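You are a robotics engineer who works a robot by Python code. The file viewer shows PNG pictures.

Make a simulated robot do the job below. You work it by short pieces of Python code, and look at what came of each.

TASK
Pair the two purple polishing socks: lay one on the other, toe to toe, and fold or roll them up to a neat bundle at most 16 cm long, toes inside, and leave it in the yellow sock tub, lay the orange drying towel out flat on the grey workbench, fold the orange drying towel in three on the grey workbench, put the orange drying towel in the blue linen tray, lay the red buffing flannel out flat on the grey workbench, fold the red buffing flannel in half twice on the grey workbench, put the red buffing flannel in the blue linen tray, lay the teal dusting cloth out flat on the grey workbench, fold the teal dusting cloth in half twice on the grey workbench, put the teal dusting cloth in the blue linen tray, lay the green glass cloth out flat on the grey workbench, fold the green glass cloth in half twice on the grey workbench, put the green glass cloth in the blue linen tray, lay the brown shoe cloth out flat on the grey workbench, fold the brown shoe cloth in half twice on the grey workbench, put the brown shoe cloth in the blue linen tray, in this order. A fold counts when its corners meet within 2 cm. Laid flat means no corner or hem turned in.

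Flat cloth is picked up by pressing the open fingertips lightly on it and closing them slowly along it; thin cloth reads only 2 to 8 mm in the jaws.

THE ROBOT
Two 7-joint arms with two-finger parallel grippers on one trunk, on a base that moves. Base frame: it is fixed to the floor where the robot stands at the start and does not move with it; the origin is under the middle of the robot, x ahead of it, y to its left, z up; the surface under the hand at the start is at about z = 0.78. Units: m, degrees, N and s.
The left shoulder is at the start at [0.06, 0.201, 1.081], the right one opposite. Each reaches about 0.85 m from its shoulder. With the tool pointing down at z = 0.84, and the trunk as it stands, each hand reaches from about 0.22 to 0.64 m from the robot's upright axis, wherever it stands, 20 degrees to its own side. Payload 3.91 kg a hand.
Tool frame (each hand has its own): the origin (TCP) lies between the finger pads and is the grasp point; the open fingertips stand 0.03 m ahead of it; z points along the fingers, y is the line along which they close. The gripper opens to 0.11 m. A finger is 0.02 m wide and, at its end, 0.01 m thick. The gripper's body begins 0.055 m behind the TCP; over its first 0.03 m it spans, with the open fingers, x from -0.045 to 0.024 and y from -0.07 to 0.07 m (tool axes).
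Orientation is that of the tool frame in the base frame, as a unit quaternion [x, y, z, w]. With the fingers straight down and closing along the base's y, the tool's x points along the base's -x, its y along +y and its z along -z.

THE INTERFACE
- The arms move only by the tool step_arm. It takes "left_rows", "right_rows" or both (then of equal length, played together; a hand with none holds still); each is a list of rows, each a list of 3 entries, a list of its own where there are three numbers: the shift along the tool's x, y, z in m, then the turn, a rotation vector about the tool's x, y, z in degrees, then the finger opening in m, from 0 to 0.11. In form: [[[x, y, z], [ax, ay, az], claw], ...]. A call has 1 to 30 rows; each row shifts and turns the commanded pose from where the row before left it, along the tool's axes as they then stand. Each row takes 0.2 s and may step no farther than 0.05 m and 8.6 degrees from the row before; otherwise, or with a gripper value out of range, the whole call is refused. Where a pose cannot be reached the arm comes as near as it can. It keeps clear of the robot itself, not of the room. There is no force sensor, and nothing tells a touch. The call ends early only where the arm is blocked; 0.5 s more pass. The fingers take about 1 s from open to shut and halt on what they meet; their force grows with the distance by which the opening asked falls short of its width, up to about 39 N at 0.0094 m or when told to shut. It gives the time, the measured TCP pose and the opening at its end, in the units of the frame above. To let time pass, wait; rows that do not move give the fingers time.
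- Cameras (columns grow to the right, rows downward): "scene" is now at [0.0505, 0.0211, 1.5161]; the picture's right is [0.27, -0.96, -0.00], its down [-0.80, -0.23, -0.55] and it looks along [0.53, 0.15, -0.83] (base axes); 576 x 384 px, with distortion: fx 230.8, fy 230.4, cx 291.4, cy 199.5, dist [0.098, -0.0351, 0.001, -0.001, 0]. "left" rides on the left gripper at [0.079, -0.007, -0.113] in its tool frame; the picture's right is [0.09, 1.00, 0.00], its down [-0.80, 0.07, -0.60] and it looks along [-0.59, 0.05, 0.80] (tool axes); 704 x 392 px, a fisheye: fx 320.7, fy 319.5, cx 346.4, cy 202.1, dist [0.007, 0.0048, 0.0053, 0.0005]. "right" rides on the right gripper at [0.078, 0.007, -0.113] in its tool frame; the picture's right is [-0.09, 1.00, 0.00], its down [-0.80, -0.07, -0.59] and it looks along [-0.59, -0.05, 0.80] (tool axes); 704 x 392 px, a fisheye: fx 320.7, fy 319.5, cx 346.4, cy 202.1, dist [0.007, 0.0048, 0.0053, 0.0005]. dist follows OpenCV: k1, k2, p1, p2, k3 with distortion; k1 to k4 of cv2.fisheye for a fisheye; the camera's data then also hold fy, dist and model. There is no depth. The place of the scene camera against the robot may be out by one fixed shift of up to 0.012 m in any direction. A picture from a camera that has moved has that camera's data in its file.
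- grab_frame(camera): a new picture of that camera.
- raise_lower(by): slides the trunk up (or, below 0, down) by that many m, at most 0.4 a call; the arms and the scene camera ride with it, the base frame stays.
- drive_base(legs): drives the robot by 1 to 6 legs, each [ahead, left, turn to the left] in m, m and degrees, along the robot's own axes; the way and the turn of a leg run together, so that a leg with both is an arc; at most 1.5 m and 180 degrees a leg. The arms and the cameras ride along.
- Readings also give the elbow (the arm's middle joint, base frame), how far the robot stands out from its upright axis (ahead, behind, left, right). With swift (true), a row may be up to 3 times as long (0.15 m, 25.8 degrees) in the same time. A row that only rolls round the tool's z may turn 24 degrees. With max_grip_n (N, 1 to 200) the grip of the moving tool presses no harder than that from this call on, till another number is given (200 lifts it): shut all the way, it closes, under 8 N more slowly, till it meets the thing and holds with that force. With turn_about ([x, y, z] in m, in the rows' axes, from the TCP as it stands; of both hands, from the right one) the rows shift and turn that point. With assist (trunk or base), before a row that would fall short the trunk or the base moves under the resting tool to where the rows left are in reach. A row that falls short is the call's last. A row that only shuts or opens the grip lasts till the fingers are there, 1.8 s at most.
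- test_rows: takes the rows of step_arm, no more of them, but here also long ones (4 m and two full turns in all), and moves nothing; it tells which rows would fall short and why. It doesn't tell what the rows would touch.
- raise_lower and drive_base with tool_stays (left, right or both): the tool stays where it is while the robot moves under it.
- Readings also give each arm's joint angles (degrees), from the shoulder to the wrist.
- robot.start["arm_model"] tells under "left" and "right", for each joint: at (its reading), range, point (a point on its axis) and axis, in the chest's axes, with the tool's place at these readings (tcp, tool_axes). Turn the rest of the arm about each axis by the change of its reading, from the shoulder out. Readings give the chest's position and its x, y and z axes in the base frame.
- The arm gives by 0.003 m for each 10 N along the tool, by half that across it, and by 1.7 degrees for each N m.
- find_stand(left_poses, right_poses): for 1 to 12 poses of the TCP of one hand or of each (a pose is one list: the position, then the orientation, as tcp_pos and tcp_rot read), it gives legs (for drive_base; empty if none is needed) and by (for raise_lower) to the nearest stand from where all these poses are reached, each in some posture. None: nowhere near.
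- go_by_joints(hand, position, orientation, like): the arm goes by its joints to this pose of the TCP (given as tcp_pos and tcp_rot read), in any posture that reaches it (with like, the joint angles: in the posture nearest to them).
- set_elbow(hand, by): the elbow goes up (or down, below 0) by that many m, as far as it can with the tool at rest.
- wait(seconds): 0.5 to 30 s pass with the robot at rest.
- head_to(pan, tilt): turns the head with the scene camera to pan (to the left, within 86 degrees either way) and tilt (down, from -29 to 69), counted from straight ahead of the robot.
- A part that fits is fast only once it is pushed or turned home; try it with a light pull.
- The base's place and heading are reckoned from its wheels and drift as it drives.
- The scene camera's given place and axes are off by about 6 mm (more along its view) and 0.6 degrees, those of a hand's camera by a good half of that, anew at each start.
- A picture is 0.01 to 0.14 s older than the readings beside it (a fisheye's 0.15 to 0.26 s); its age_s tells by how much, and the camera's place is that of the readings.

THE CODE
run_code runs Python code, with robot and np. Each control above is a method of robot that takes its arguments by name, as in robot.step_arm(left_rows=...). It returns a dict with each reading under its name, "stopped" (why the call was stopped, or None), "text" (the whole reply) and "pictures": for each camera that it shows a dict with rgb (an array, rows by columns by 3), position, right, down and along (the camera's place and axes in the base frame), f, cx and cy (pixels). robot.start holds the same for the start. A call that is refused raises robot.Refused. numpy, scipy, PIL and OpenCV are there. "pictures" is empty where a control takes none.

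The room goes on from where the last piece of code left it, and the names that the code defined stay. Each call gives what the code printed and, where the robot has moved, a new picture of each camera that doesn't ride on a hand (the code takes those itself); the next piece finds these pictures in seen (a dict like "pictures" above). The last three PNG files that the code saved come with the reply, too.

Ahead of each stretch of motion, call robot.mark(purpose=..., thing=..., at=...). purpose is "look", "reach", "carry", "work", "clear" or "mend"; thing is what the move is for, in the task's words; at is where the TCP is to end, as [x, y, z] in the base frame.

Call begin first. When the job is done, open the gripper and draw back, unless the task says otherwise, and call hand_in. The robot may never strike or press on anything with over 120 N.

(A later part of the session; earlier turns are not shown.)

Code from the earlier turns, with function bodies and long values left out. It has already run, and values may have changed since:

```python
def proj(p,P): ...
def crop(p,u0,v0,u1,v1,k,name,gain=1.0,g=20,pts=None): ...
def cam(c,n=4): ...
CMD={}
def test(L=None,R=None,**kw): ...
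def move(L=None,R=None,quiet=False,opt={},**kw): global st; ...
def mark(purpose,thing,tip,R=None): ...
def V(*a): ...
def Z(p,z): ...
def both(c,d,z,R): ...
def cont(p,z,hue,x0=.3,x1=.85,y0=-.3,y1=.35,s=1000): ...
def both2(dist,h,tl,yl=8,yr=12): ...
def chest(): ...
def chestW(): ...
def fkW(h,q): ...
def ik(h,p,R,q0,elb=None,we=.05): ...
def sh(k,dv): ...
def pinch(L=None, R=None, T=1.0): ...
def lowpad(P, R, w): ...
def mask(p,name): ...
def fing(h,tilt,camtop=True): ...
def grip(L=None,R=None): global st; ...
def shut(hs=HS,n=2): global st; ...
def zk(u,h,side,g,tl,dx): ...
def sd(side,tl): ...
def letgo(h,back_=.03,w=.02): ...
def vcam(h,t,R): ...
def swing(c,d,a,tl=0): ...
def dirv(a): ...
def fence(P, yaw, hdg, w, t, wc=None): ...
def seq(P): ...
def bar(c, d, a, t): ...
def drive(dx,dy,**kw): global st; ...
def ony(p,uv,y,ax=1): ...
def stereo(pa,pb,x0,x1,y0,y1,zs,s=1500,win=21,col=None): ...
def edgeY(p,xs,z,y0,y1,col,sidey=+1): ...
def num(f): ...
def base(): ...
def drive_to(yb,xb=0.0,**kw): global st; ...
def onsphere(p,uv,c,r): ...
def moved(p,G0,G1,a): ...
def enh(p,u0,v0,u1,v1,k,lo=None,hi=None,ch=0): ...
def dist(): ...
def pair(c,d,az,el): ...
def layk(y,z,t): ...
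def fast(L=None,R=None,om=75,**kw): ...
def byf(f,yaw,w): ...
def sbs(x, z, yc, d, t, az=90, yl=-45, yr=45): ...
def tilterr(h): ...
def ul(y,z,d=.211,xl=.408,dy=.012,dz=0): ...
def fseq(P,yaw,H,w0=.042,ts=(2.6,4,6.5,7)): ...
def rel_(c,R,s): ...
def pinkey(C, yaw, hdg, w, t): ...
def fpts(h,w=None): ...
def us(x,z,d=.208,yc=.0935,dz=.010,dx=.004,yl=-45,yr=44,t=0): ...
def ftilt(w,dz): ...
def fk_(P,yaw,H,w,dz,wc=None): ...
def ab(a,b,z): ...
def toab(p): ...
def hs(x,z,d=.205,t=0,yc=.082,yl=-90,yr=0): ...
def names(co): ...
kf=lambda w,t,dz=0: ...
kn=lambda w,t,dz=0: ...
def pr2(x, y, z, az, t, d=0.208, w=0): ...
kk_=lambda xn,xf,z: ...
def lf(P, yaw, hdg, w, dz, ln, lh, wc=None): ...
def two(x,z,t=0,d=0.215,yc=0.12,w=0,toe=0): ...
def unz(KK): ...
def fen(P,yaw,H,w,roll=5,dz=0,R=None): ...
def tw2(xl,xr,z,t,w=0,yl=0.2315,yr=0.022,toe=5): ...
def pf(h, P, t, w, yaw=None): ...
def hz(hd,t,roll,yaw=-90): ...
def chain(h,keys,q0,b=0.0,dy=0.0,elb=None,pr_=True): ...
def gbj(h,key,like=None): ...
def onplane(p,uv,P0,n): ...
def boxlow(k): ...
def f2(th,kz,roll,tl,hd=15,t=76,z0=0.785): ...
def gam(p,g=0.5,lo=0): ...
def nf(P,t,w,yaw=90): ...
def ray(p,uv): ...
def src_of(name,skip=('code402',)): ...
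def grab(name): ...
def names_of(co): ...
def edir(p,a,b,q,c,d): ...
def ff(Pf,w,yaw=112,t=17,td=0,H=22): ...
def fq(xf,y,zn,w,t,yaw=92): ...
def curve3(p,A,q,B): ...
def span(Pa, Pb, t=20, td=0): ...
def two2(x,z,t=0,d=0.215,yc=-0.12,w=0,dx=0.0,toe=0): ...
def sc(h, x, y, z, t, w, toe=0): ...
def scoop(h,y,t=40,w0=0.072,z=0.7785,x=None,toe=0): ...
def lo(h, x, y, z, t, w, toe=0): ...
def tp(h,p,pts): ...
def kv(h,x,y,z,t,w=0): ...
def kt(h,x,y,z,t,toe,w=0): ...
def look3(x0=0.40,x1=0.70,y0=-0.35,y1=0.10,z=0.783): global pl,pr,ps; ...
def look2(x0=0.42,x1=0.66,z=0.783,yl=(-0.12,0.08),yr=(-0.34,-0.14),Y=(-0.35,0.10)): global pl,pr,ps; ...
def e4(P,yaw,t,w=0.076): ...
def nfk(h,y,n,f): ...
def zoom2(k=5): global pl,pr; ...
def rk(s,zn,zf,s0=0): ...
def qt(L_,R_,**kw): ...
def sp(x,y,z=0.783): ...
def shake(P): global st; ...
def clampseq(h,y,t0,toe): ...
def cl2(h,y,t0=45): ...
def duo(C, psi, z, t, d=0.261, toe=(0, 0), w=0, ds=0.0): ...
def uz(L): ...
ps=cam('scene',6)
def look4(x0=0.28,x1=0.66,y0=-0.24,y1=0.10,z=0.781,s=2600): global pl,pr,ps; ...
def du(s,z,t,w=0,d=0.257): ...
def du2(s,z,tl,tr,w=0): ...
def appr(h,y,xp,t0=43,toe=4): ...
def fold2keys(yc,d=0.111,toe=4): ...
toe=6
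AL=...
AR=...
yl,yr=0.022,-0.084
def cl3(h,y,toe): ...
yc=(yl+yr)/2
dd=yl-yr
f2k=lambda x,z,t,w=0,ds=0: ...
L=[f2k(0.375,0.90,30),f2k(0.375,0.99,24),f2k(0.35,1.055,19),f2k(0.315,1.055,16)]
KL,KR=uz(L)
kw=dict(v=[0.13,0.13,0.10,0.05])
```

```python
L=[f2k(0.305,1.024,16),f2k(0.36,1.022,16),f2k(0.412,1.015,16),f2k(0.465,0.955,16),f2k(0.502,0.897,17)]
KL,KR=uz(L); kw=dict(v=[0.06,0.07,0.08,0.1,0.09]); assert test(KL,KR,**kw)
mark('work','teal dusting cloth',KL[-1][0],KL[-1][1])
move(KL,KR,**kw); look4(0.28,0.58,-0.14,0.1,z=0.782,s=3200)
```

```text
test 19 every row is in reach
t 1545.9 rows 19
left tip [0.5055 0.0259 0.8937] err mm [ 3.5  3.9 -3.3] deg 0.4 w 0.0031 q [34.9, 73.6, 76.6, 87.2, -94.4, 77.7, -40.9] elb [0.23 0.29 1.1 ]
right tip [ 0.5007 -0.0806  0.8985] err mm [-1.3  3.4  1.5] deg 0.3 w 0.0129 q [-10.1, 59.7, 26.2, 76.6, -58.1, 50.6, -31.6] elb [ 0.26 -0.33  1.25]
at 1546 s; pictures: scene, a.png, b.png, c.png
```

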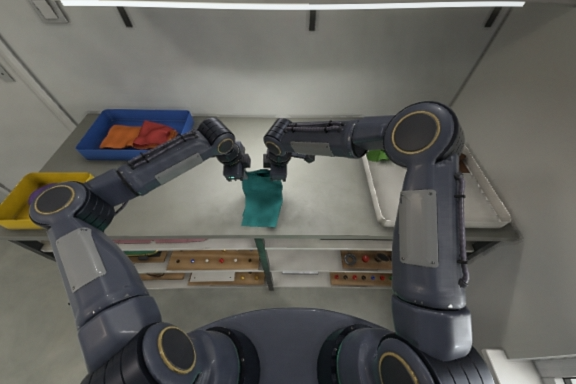

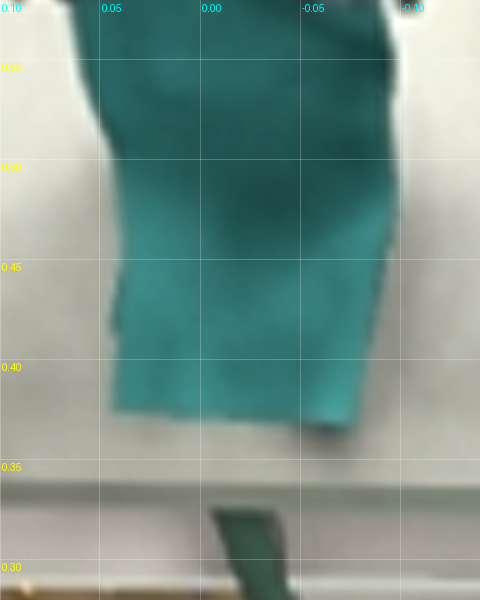

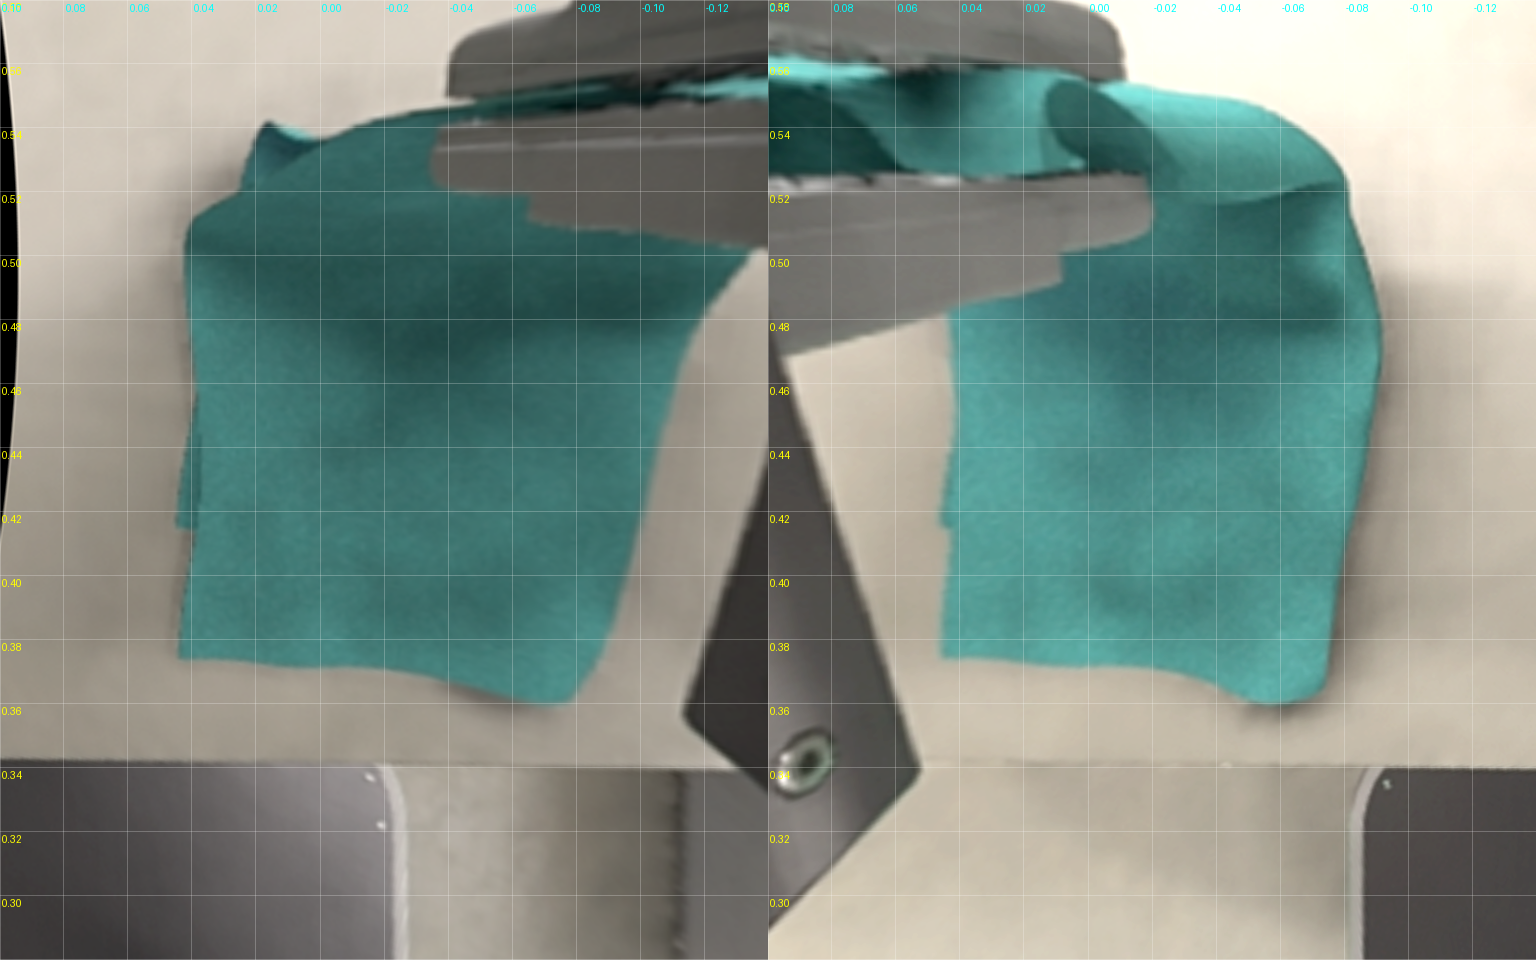

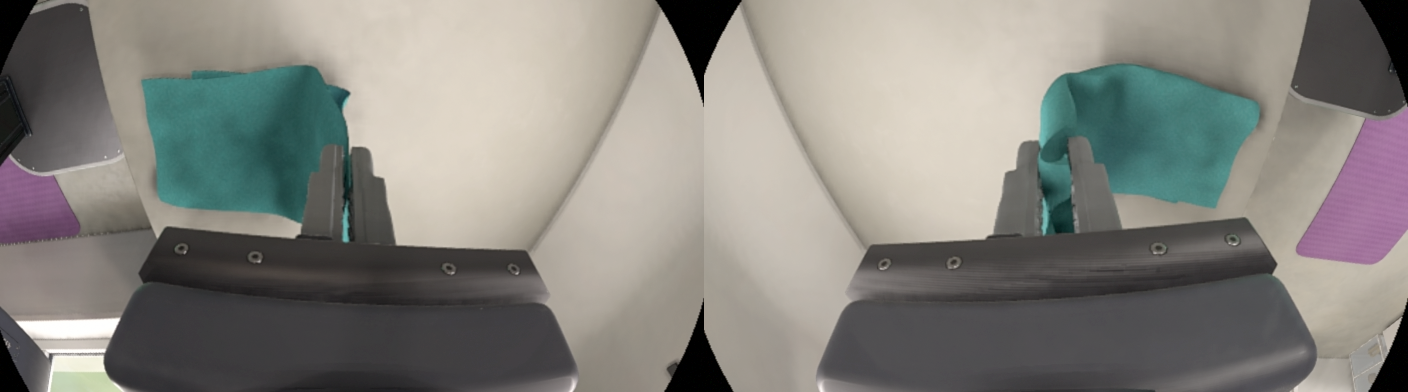

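```python
pl=cam('left',10)
crop(gam(pl,0.6),130,50,380,150,6,'a.png',g=0,gain=1.3)
u,v=proj(ps,V(0.58,0.0,0.783)); ps=cam('scene',10); crop(gam(ps,0.6),int(u)-45,int(v)-30,int(u)+45,int(v)+55,10,'b.png',g=0,gain=1.1)
```

```text
at 1546 s; pictures: a.png, b.png
```

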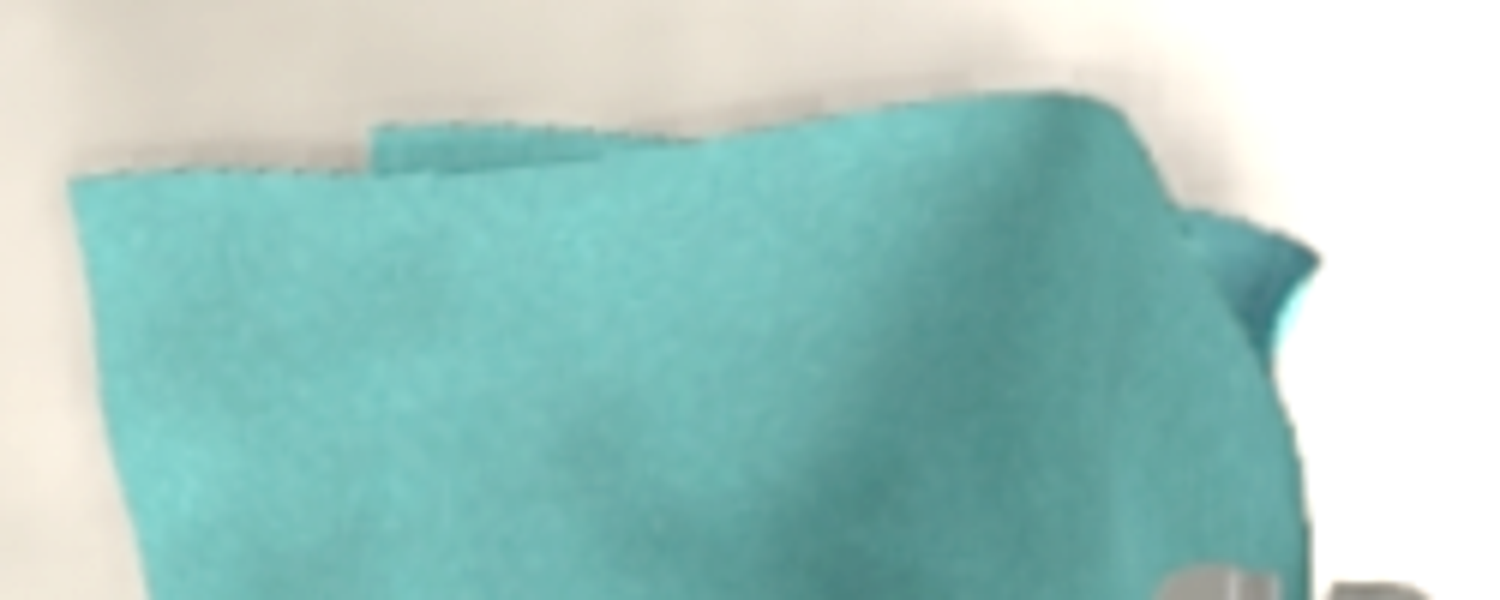

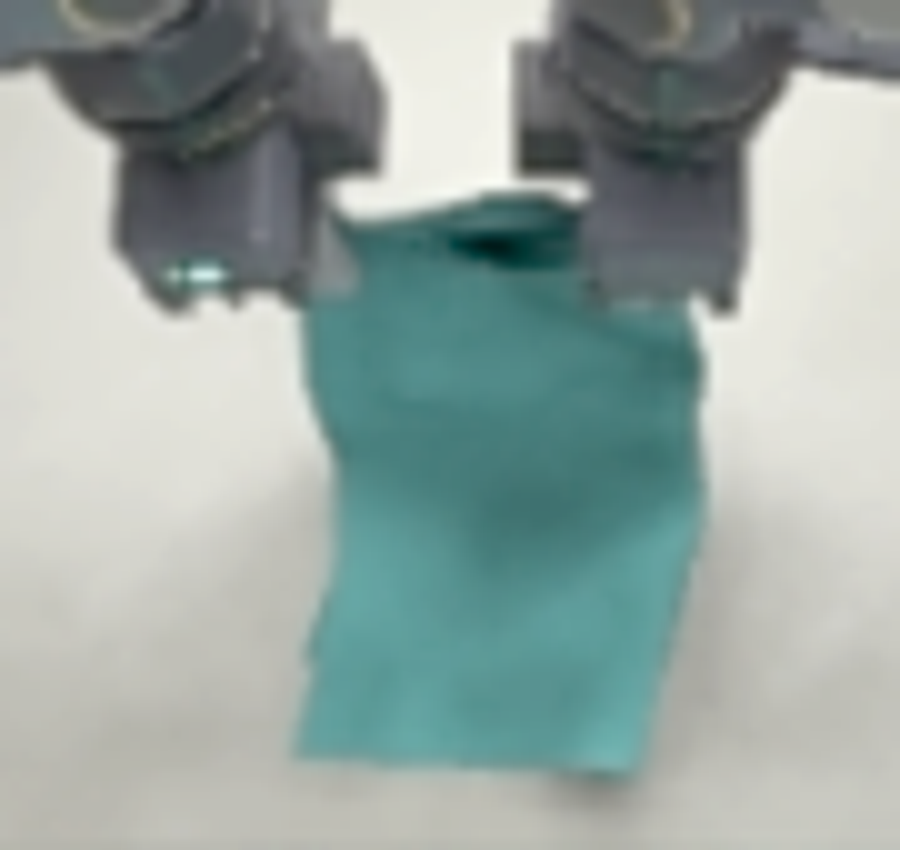

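```python
L=[f2k(0.575,0.975,24),f2k(0.645,1.055,33),f2k(0.665,1.06,36)]
L1=[f2k(0.65,1.046,35),f2k(0.605,1.025,33),f2k(0.525,0.96,31),f2k(0.44,0.885,31),f2k(0.375,0.828,33),f2k(0.336,0.79,37)]
KL,KR=uz(L+L1); assert test(KL,KR,v=0.12)
KL,KR=uz(L); mark('mend','teal dusting cloth',L1[-1][0][0],L1[-1][0][1])
move(KL,KR,v=[0.13,0.11,0.04]); st=robot.wait(seconds=0.8); look3(0.62,1.0,-0.2,0.2)
```

```text
test 30 every row is in reach
t 1549.2 rows 13
left tip [0.6688 0.0254 1.0562] err mm [ 3.8  3.4 -3.8] deg 0.4 w 0.0031 q [15.7, 69.3, 80.2, 50.3, -97.4, 72.6, -61.6] elb [0.27 0.2  1.16]
right tip [ 0.6641 -0.0827  1.0602] err mm [-0.9  1.3  0.2] deg 0.4 w 0.013 q [-17.5, 66.1, 27.2, 35.8, -58.4, 59.4, -53.4] elb [ 0.26 -0.28  1.24]
at 1551 s; pictures: scene, a.png, b.png, c.png
```

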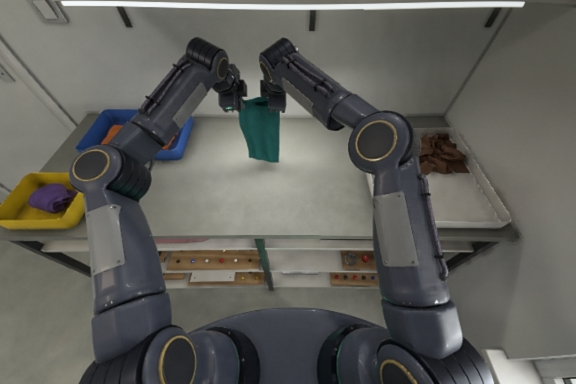

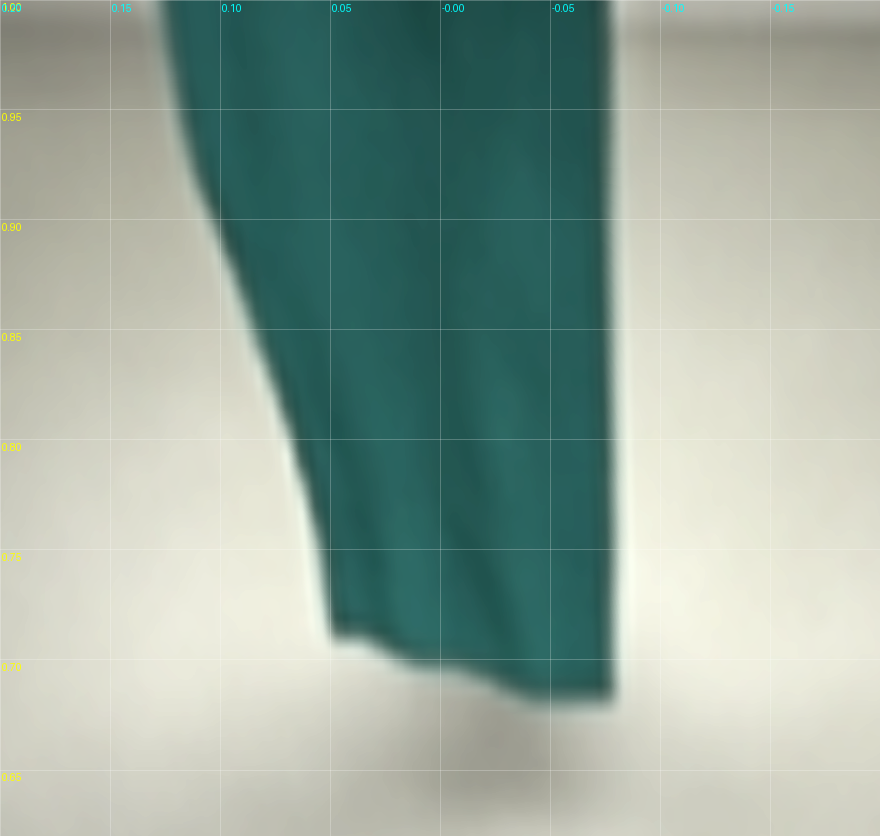

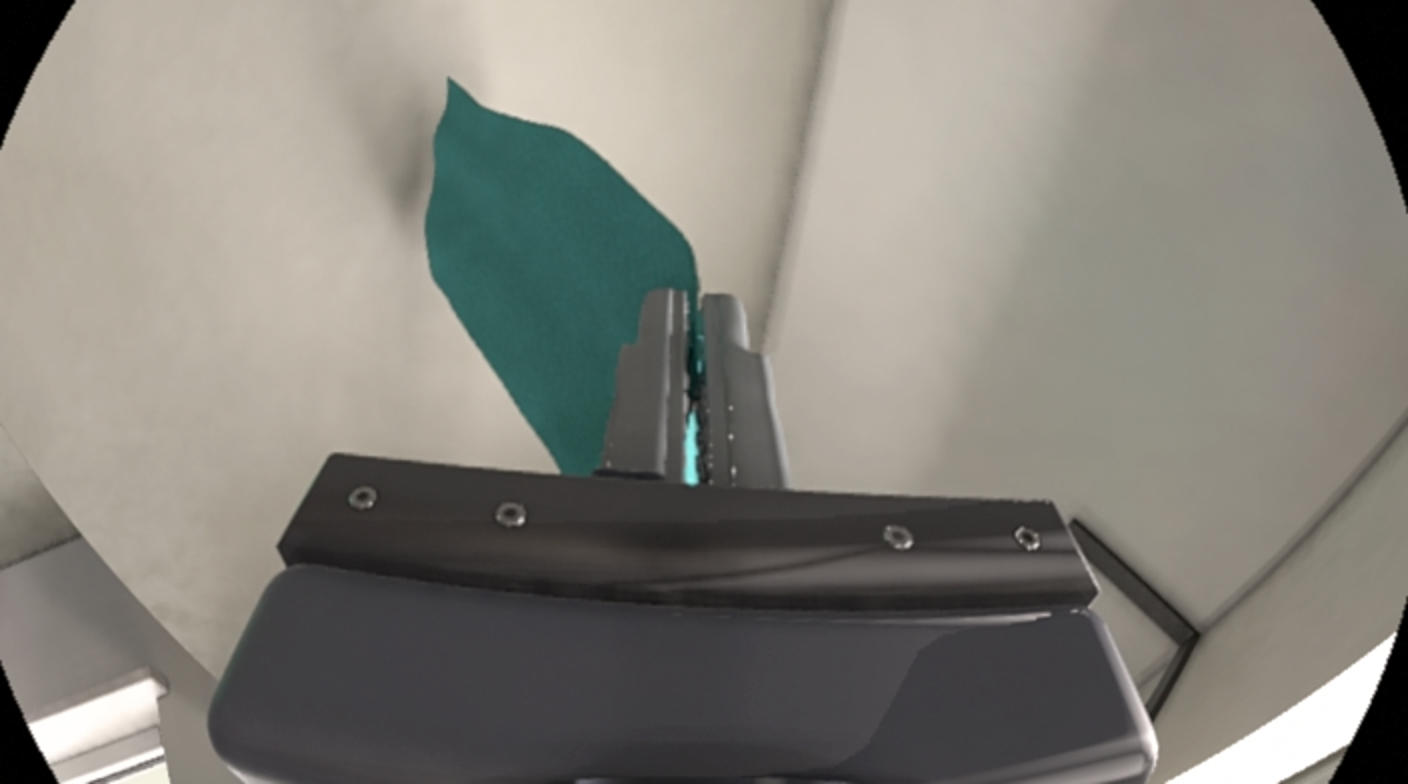

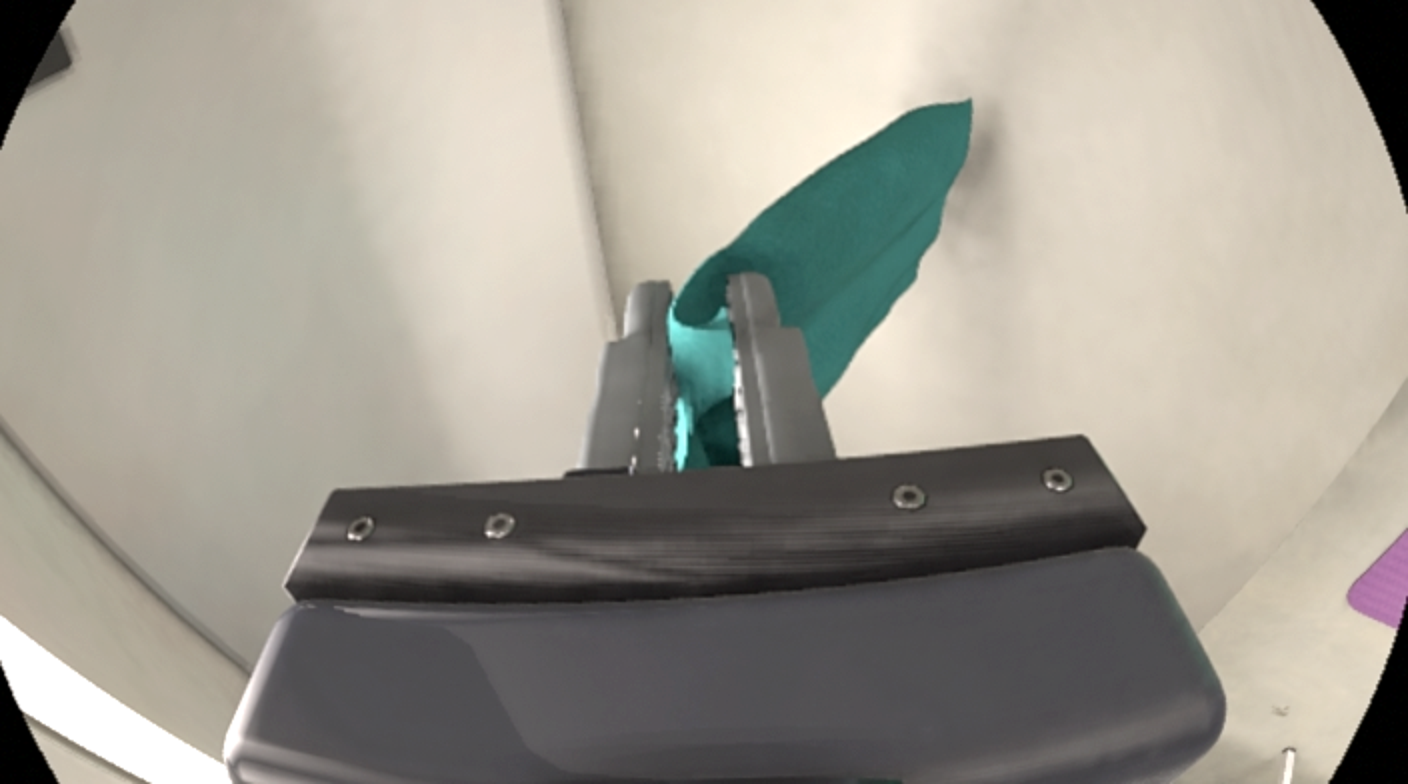

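```python
KL,KR=uz(L1)
move(KL,KR,v=[0.04,0.08,0.12,0.13,0.12,0.08]); look4(0.30,0.66,-0.14,0.1,z=0.782,s=3000)
```

```text
t 1555.9 rows 23
left tip [0.3394 0.0261 0.791 ] err mm [3.4 4.1 1. ] deg 0.6 w 0.003 q [56.3, 82.5, 57.6, 134.7, -148.9, 72.5, -1.3] elb [0.15 0.35 1.02]
right tip [ 0.3338 -0.0822  0.7915] err mm [-2.2  1.8  1.5] deg 0.5 w 0.013 q [-26.0, 66.2, 11.8, 119.9, -129.3, 51.0, 61.1] elb [ 0.25 -0.24  1.25]
at 1556 s; pictures: scene, a.png, b.png, c.png
```

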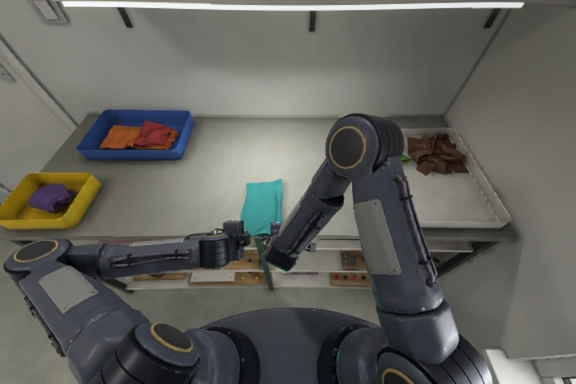

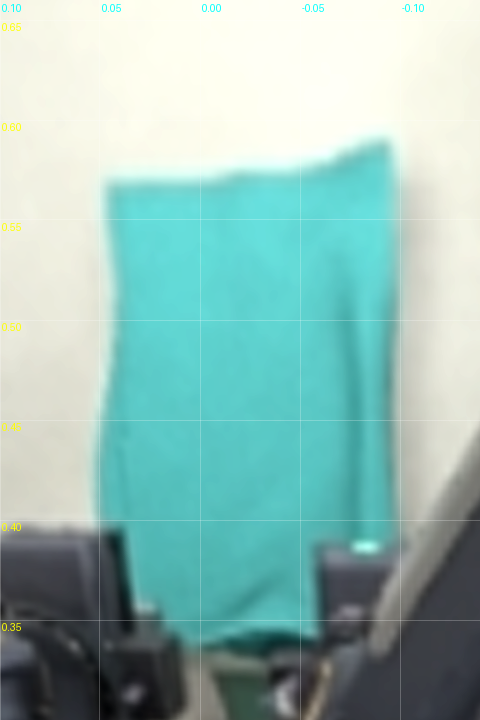

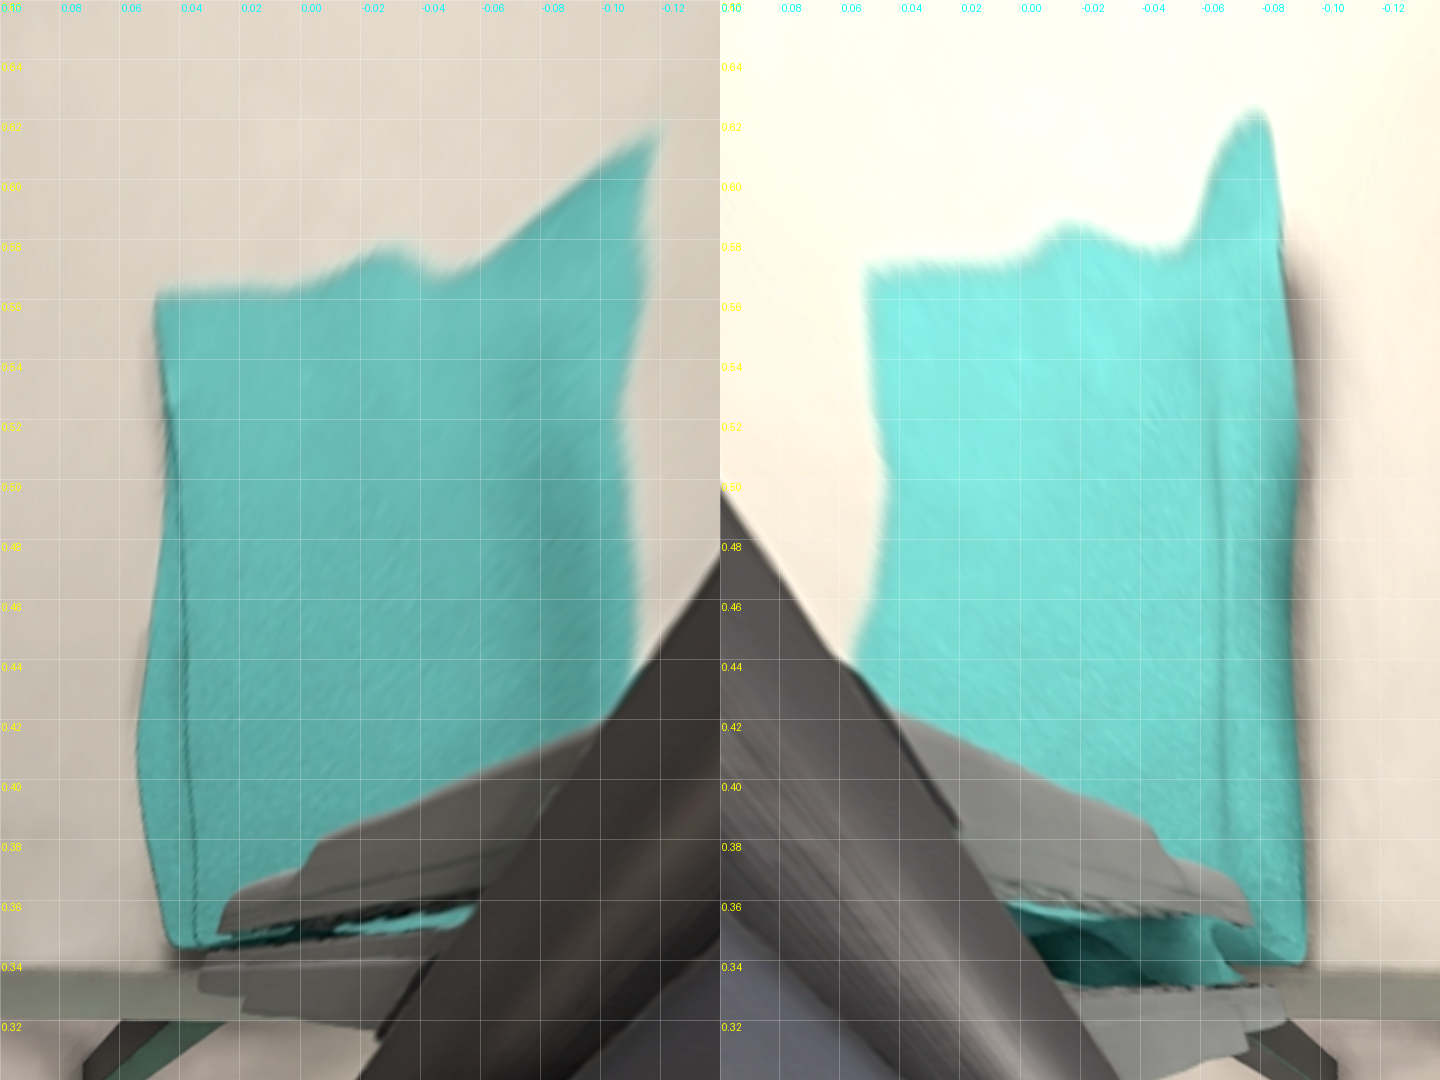

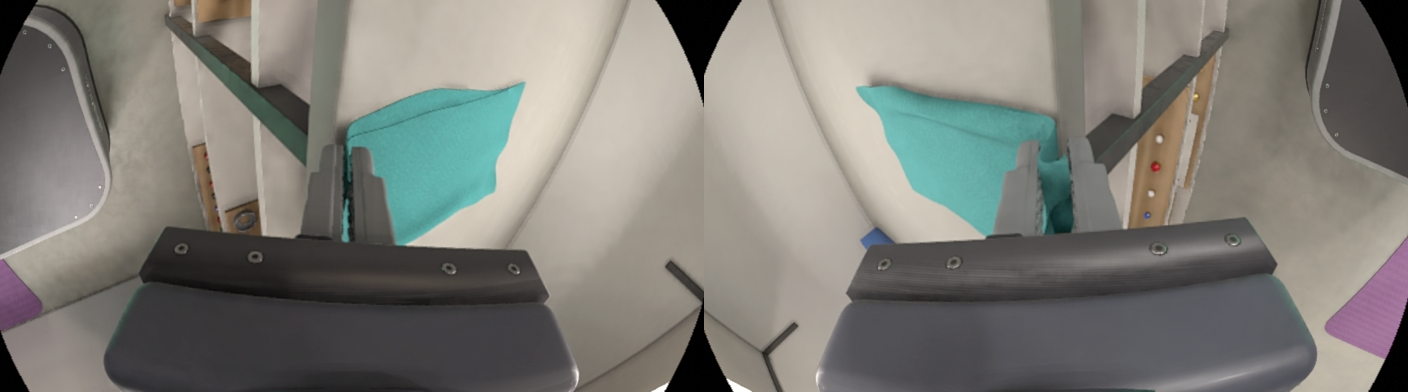

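```python
def f2k(x,z,t,w=0,dz=0.008,dx=0.0):
    a,b=duo((x,yc),0,z,t,d=dd,toe=(toe,toe),w=w); return [(a[0]+V(-0.003,-0.002,0.002),a[1],w),(b[0]+V(0.001+dx,0,dz),b[1],w)]
L=[f2k(0.34,0.85,33,dz=0.002),f2k(0.355,0.95,26),f2k(0.35,1.033,18),f2k(0.345,1.036,16)]
L1=[f2k(0.358,1.019,16),f2k(0.41,0.998,16),f2k(0.46,0.94,16),f2k(0.503,0.873,17)]
KL,KR=uz(L+L1); assert test(KL,KR,v=0.1)
mark('work','teal dusting cloth',KL[-1][0],KL[-1][1])
KL,KR=uz(L); move(KL,KR,v=[0.11,0.13,0.1,0.03],quiet=True); st=robot.wait(seconds=0.8)
KL,KR=uz(L1); move(KL,KR,v=[0.04,0.08,0.1,0.09]); look4(0.28,0.58,-0.14,0.1,z=0.782,s=3200)
```

```text
test 27 every row is in reach
t 1563.8 rows 16
left tip [0.5027 0.0233 0.8713] err mm [ 2.7  3.3 -3.7] deg 0.8 w 0.003 q [35.8, 76.5, 75.2, 88.2, -97.4, 76.1, -39.9] elb [0.23 0.29 1.09]
right tip [ 0.5021 -0.0821  0.8813] err mm [-1.9  1.9  0.3] deg 0.4 w 0.0129 q [-12.0, 61.2, 21.4, 76.7, -56.4, 46.5, -31.3] elb [ 0.26 -0.32  1.26]
at 1564 s; pictures: scene, a.png, b.png, c.png
```

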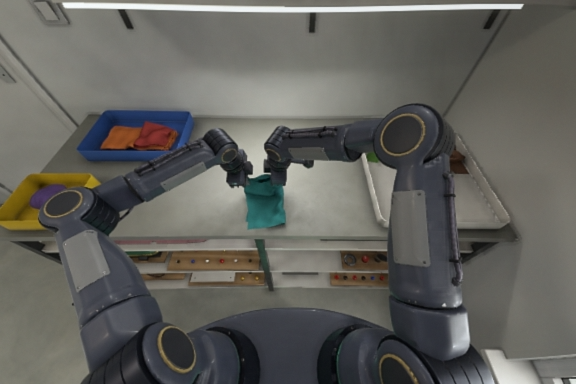

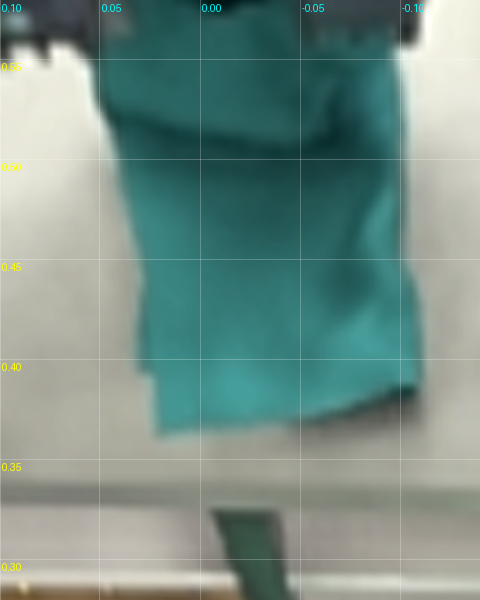

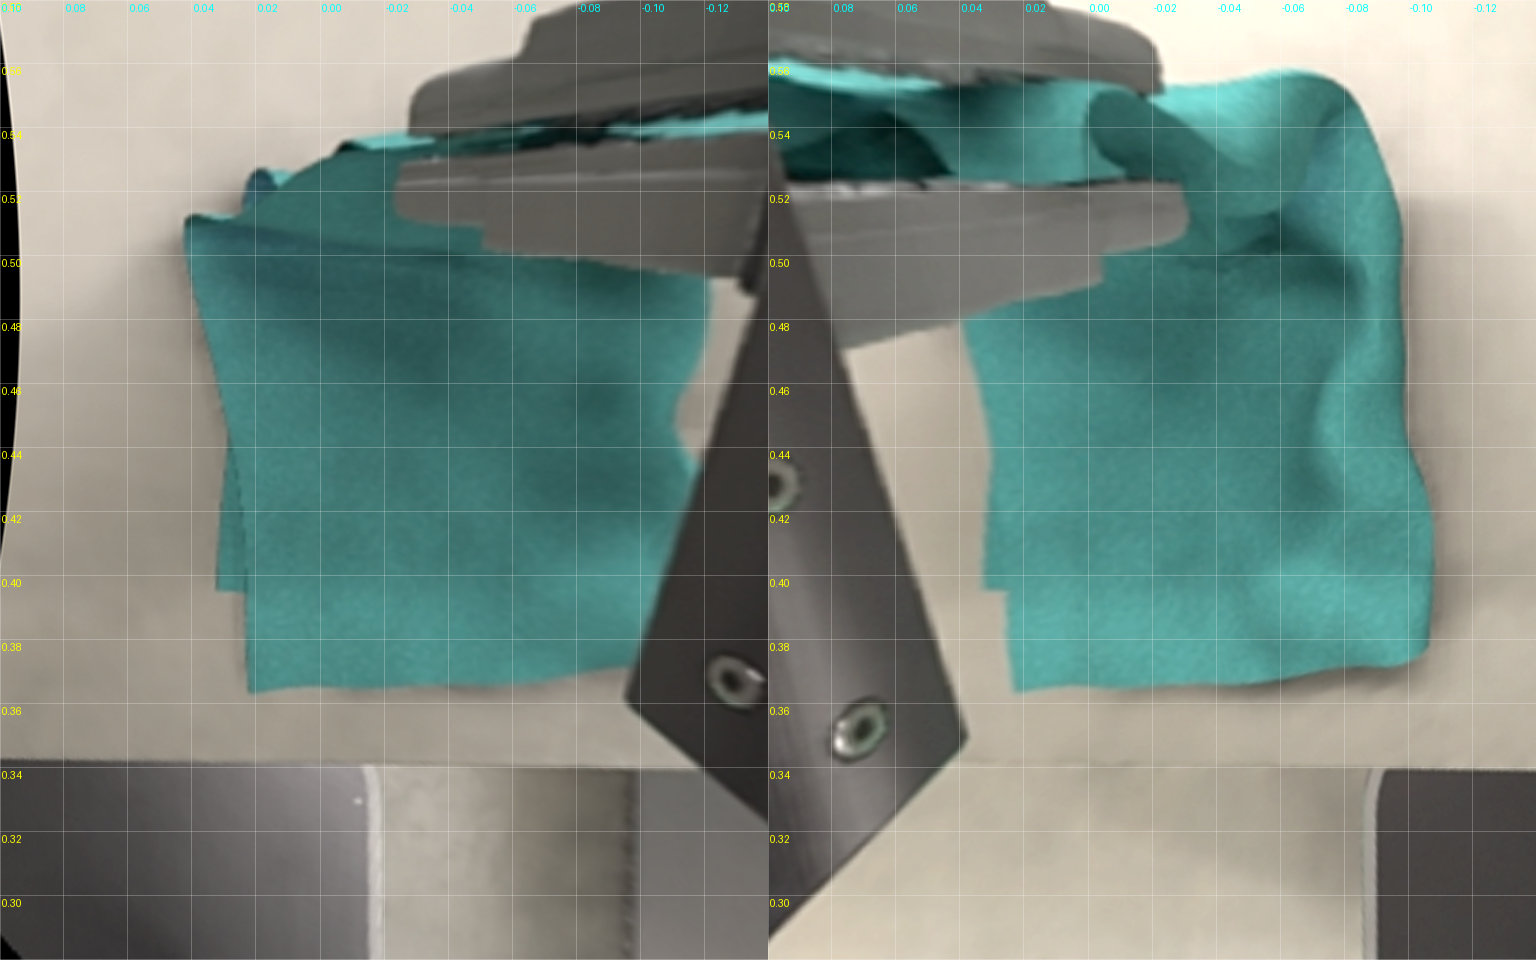

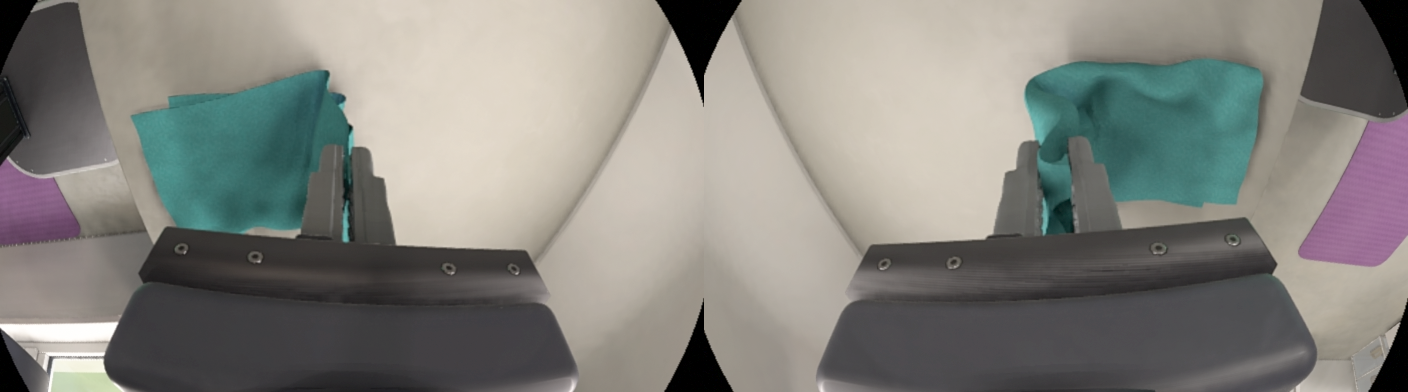

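```python
L=[f2k(0.45,0.96,16),f2k(0.37,1.035,14),f2k(0.285,1.035,10),f2k(0.262,0.985,9),f2k(0.262,0.975,9)]
L1=[f2k(0.33,0.975,12),f2k(0.40,0.975,15),f2k(0.455,0.94,16),f2k(0.50,0.878,17)]
KL,KR=uz(L+L1); assert test(KL,KR,v=0.1)
mark('mend','teal dusting cloth',KL[-1][0],KL[-1][1])
KL,KR=uz(L); move(KL,KR,v=[0.12,0.12,0.1,0.07,0.03],quiet=True); st=robot.wait(seconds=0.8); look3(0.15,0.50,-0.2,0.15)
```

```text
test 34 every row is in reach
at 1569 s; pictures: scene, a.png, b.png, c.png
```

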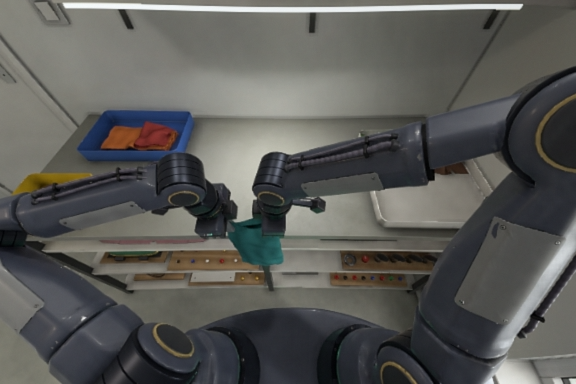

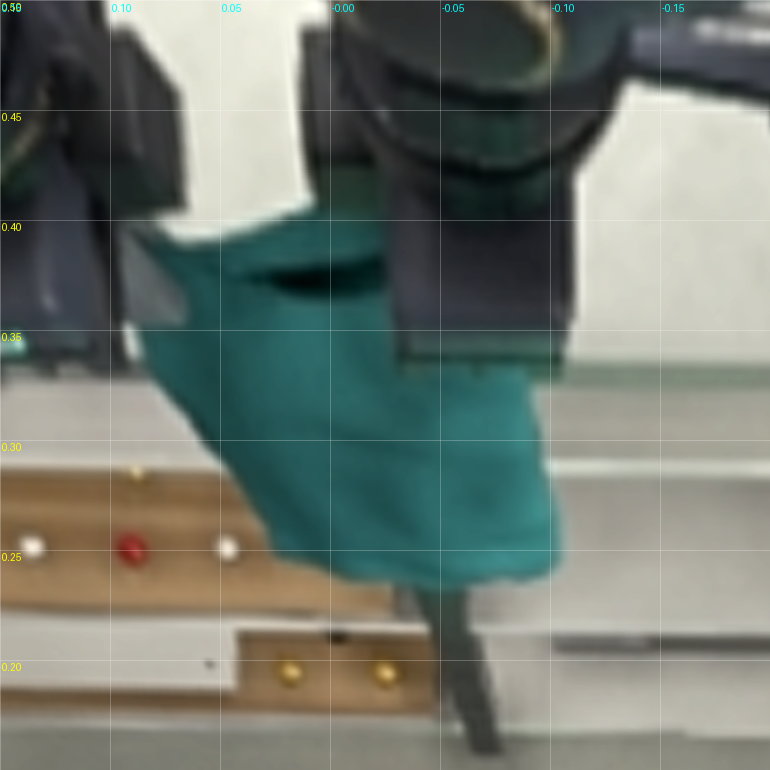

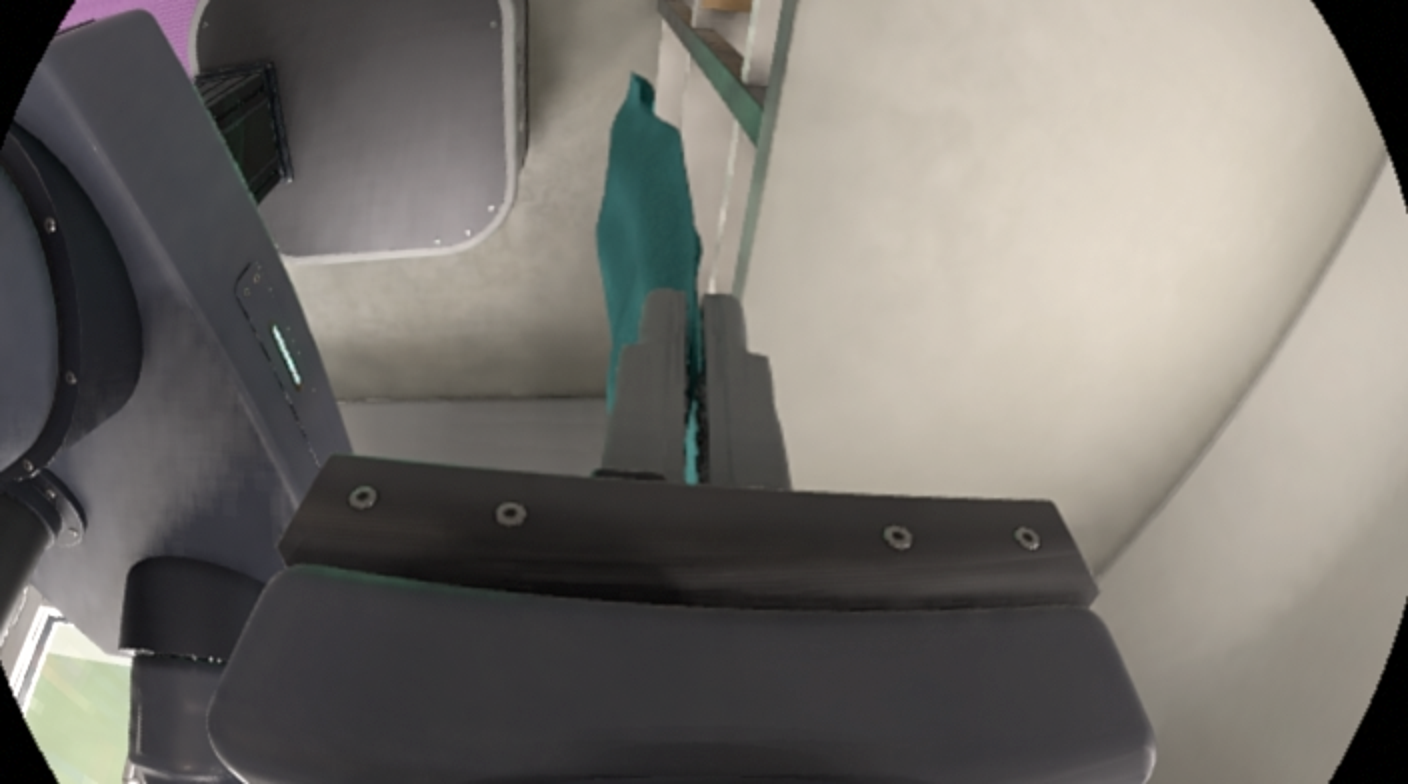

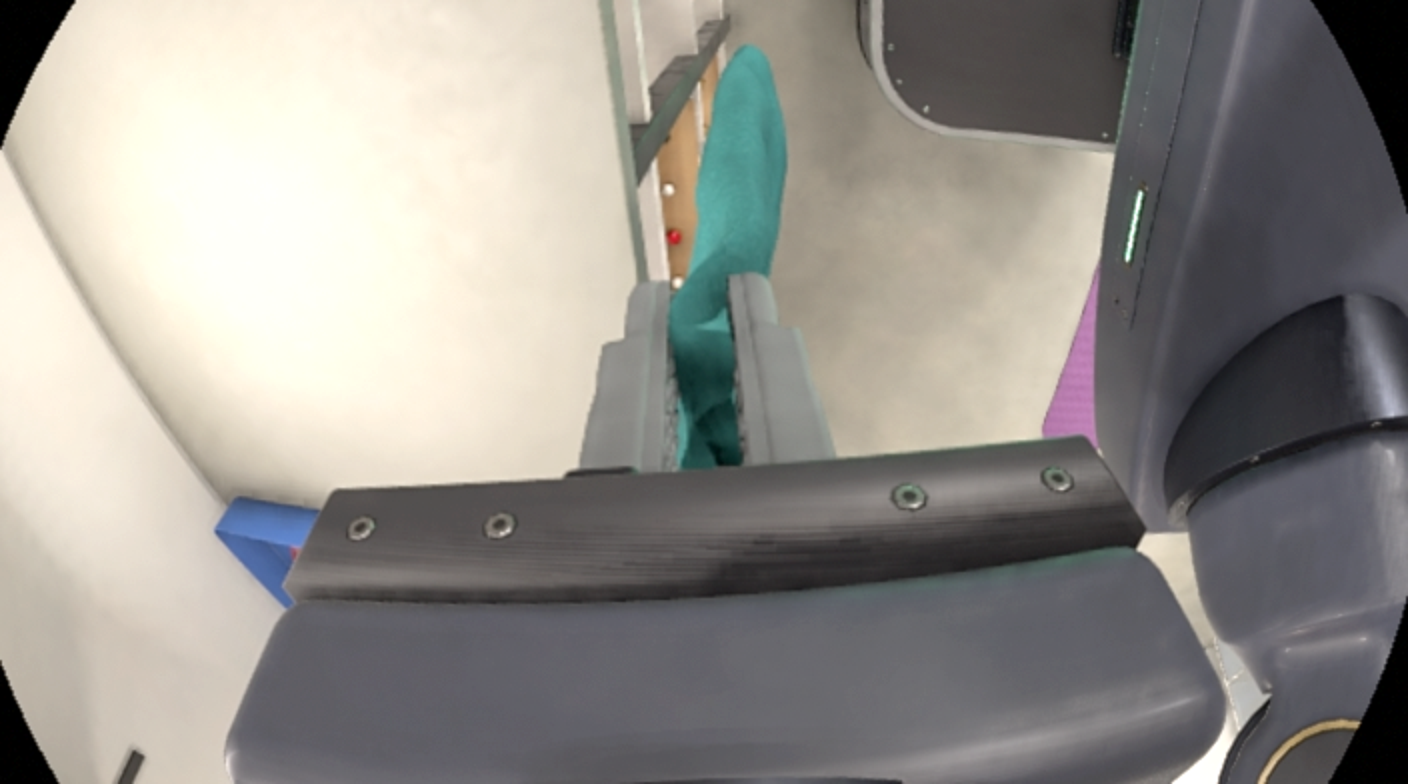

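```python
import inspect
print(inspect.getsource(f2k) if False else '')
L1=[f2k(0.33,0.975,12),f2k(0.40,0.975,15),f2k(0.455,0.94,16),f2k(0.50,0.878,17)]
KL,KR=uz(L1)
print(CMD)
print(test(KL,KR))
```

```text
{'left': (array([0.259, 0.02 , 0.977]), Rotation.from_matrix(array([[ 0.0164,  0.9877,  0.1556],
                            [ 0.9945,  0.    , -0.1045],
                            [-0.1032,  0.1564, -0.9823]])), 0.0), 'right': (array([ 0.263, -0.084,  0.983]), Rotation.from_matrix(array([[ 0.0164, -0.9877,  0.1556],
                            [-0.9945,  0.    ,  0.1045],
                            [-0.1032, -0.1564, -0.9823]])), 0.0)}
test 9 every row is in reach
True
at 1569 s; pictures: scene
```

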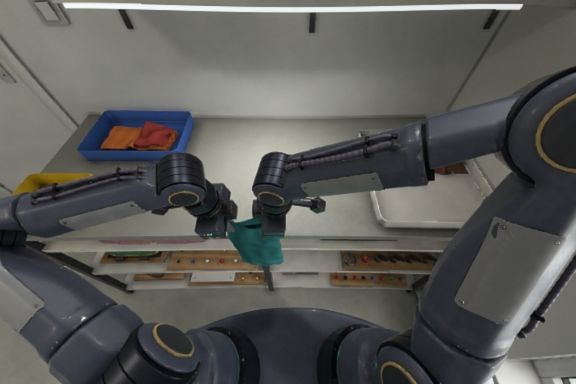

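```python
mark('work','teal dusting cloth',KL[-1][0],KL[-1][1])
r=move(KL,KR,v=0.14)
look4(0.28,0.58,-0.14,0.1,z=0.782,s=3200)
```

```text
t 1572.0 rows 12
left tip [0.4997 0.0242 0.8789] err mm [ 2.7  4.2 -1.1] deg 0.7 w 0.003 q [35.8, 75.3, 75.6, 88.8, -96.5, 76.4, -39.5] elb [0.23 0.29 1.09]
right tip [ 0.4991 -0.0839  0.887 ] err mm [-1.9  0.1  1. ] deg 0.4 w 0.0129 q [-11.7, 60.1, 22.3, 77.7, -56.8, 47.3, -31.2] elb [ 0.26 -0.33  1.26]
at 1573 s; pictures: scene, a.png, b.png, c.png
```

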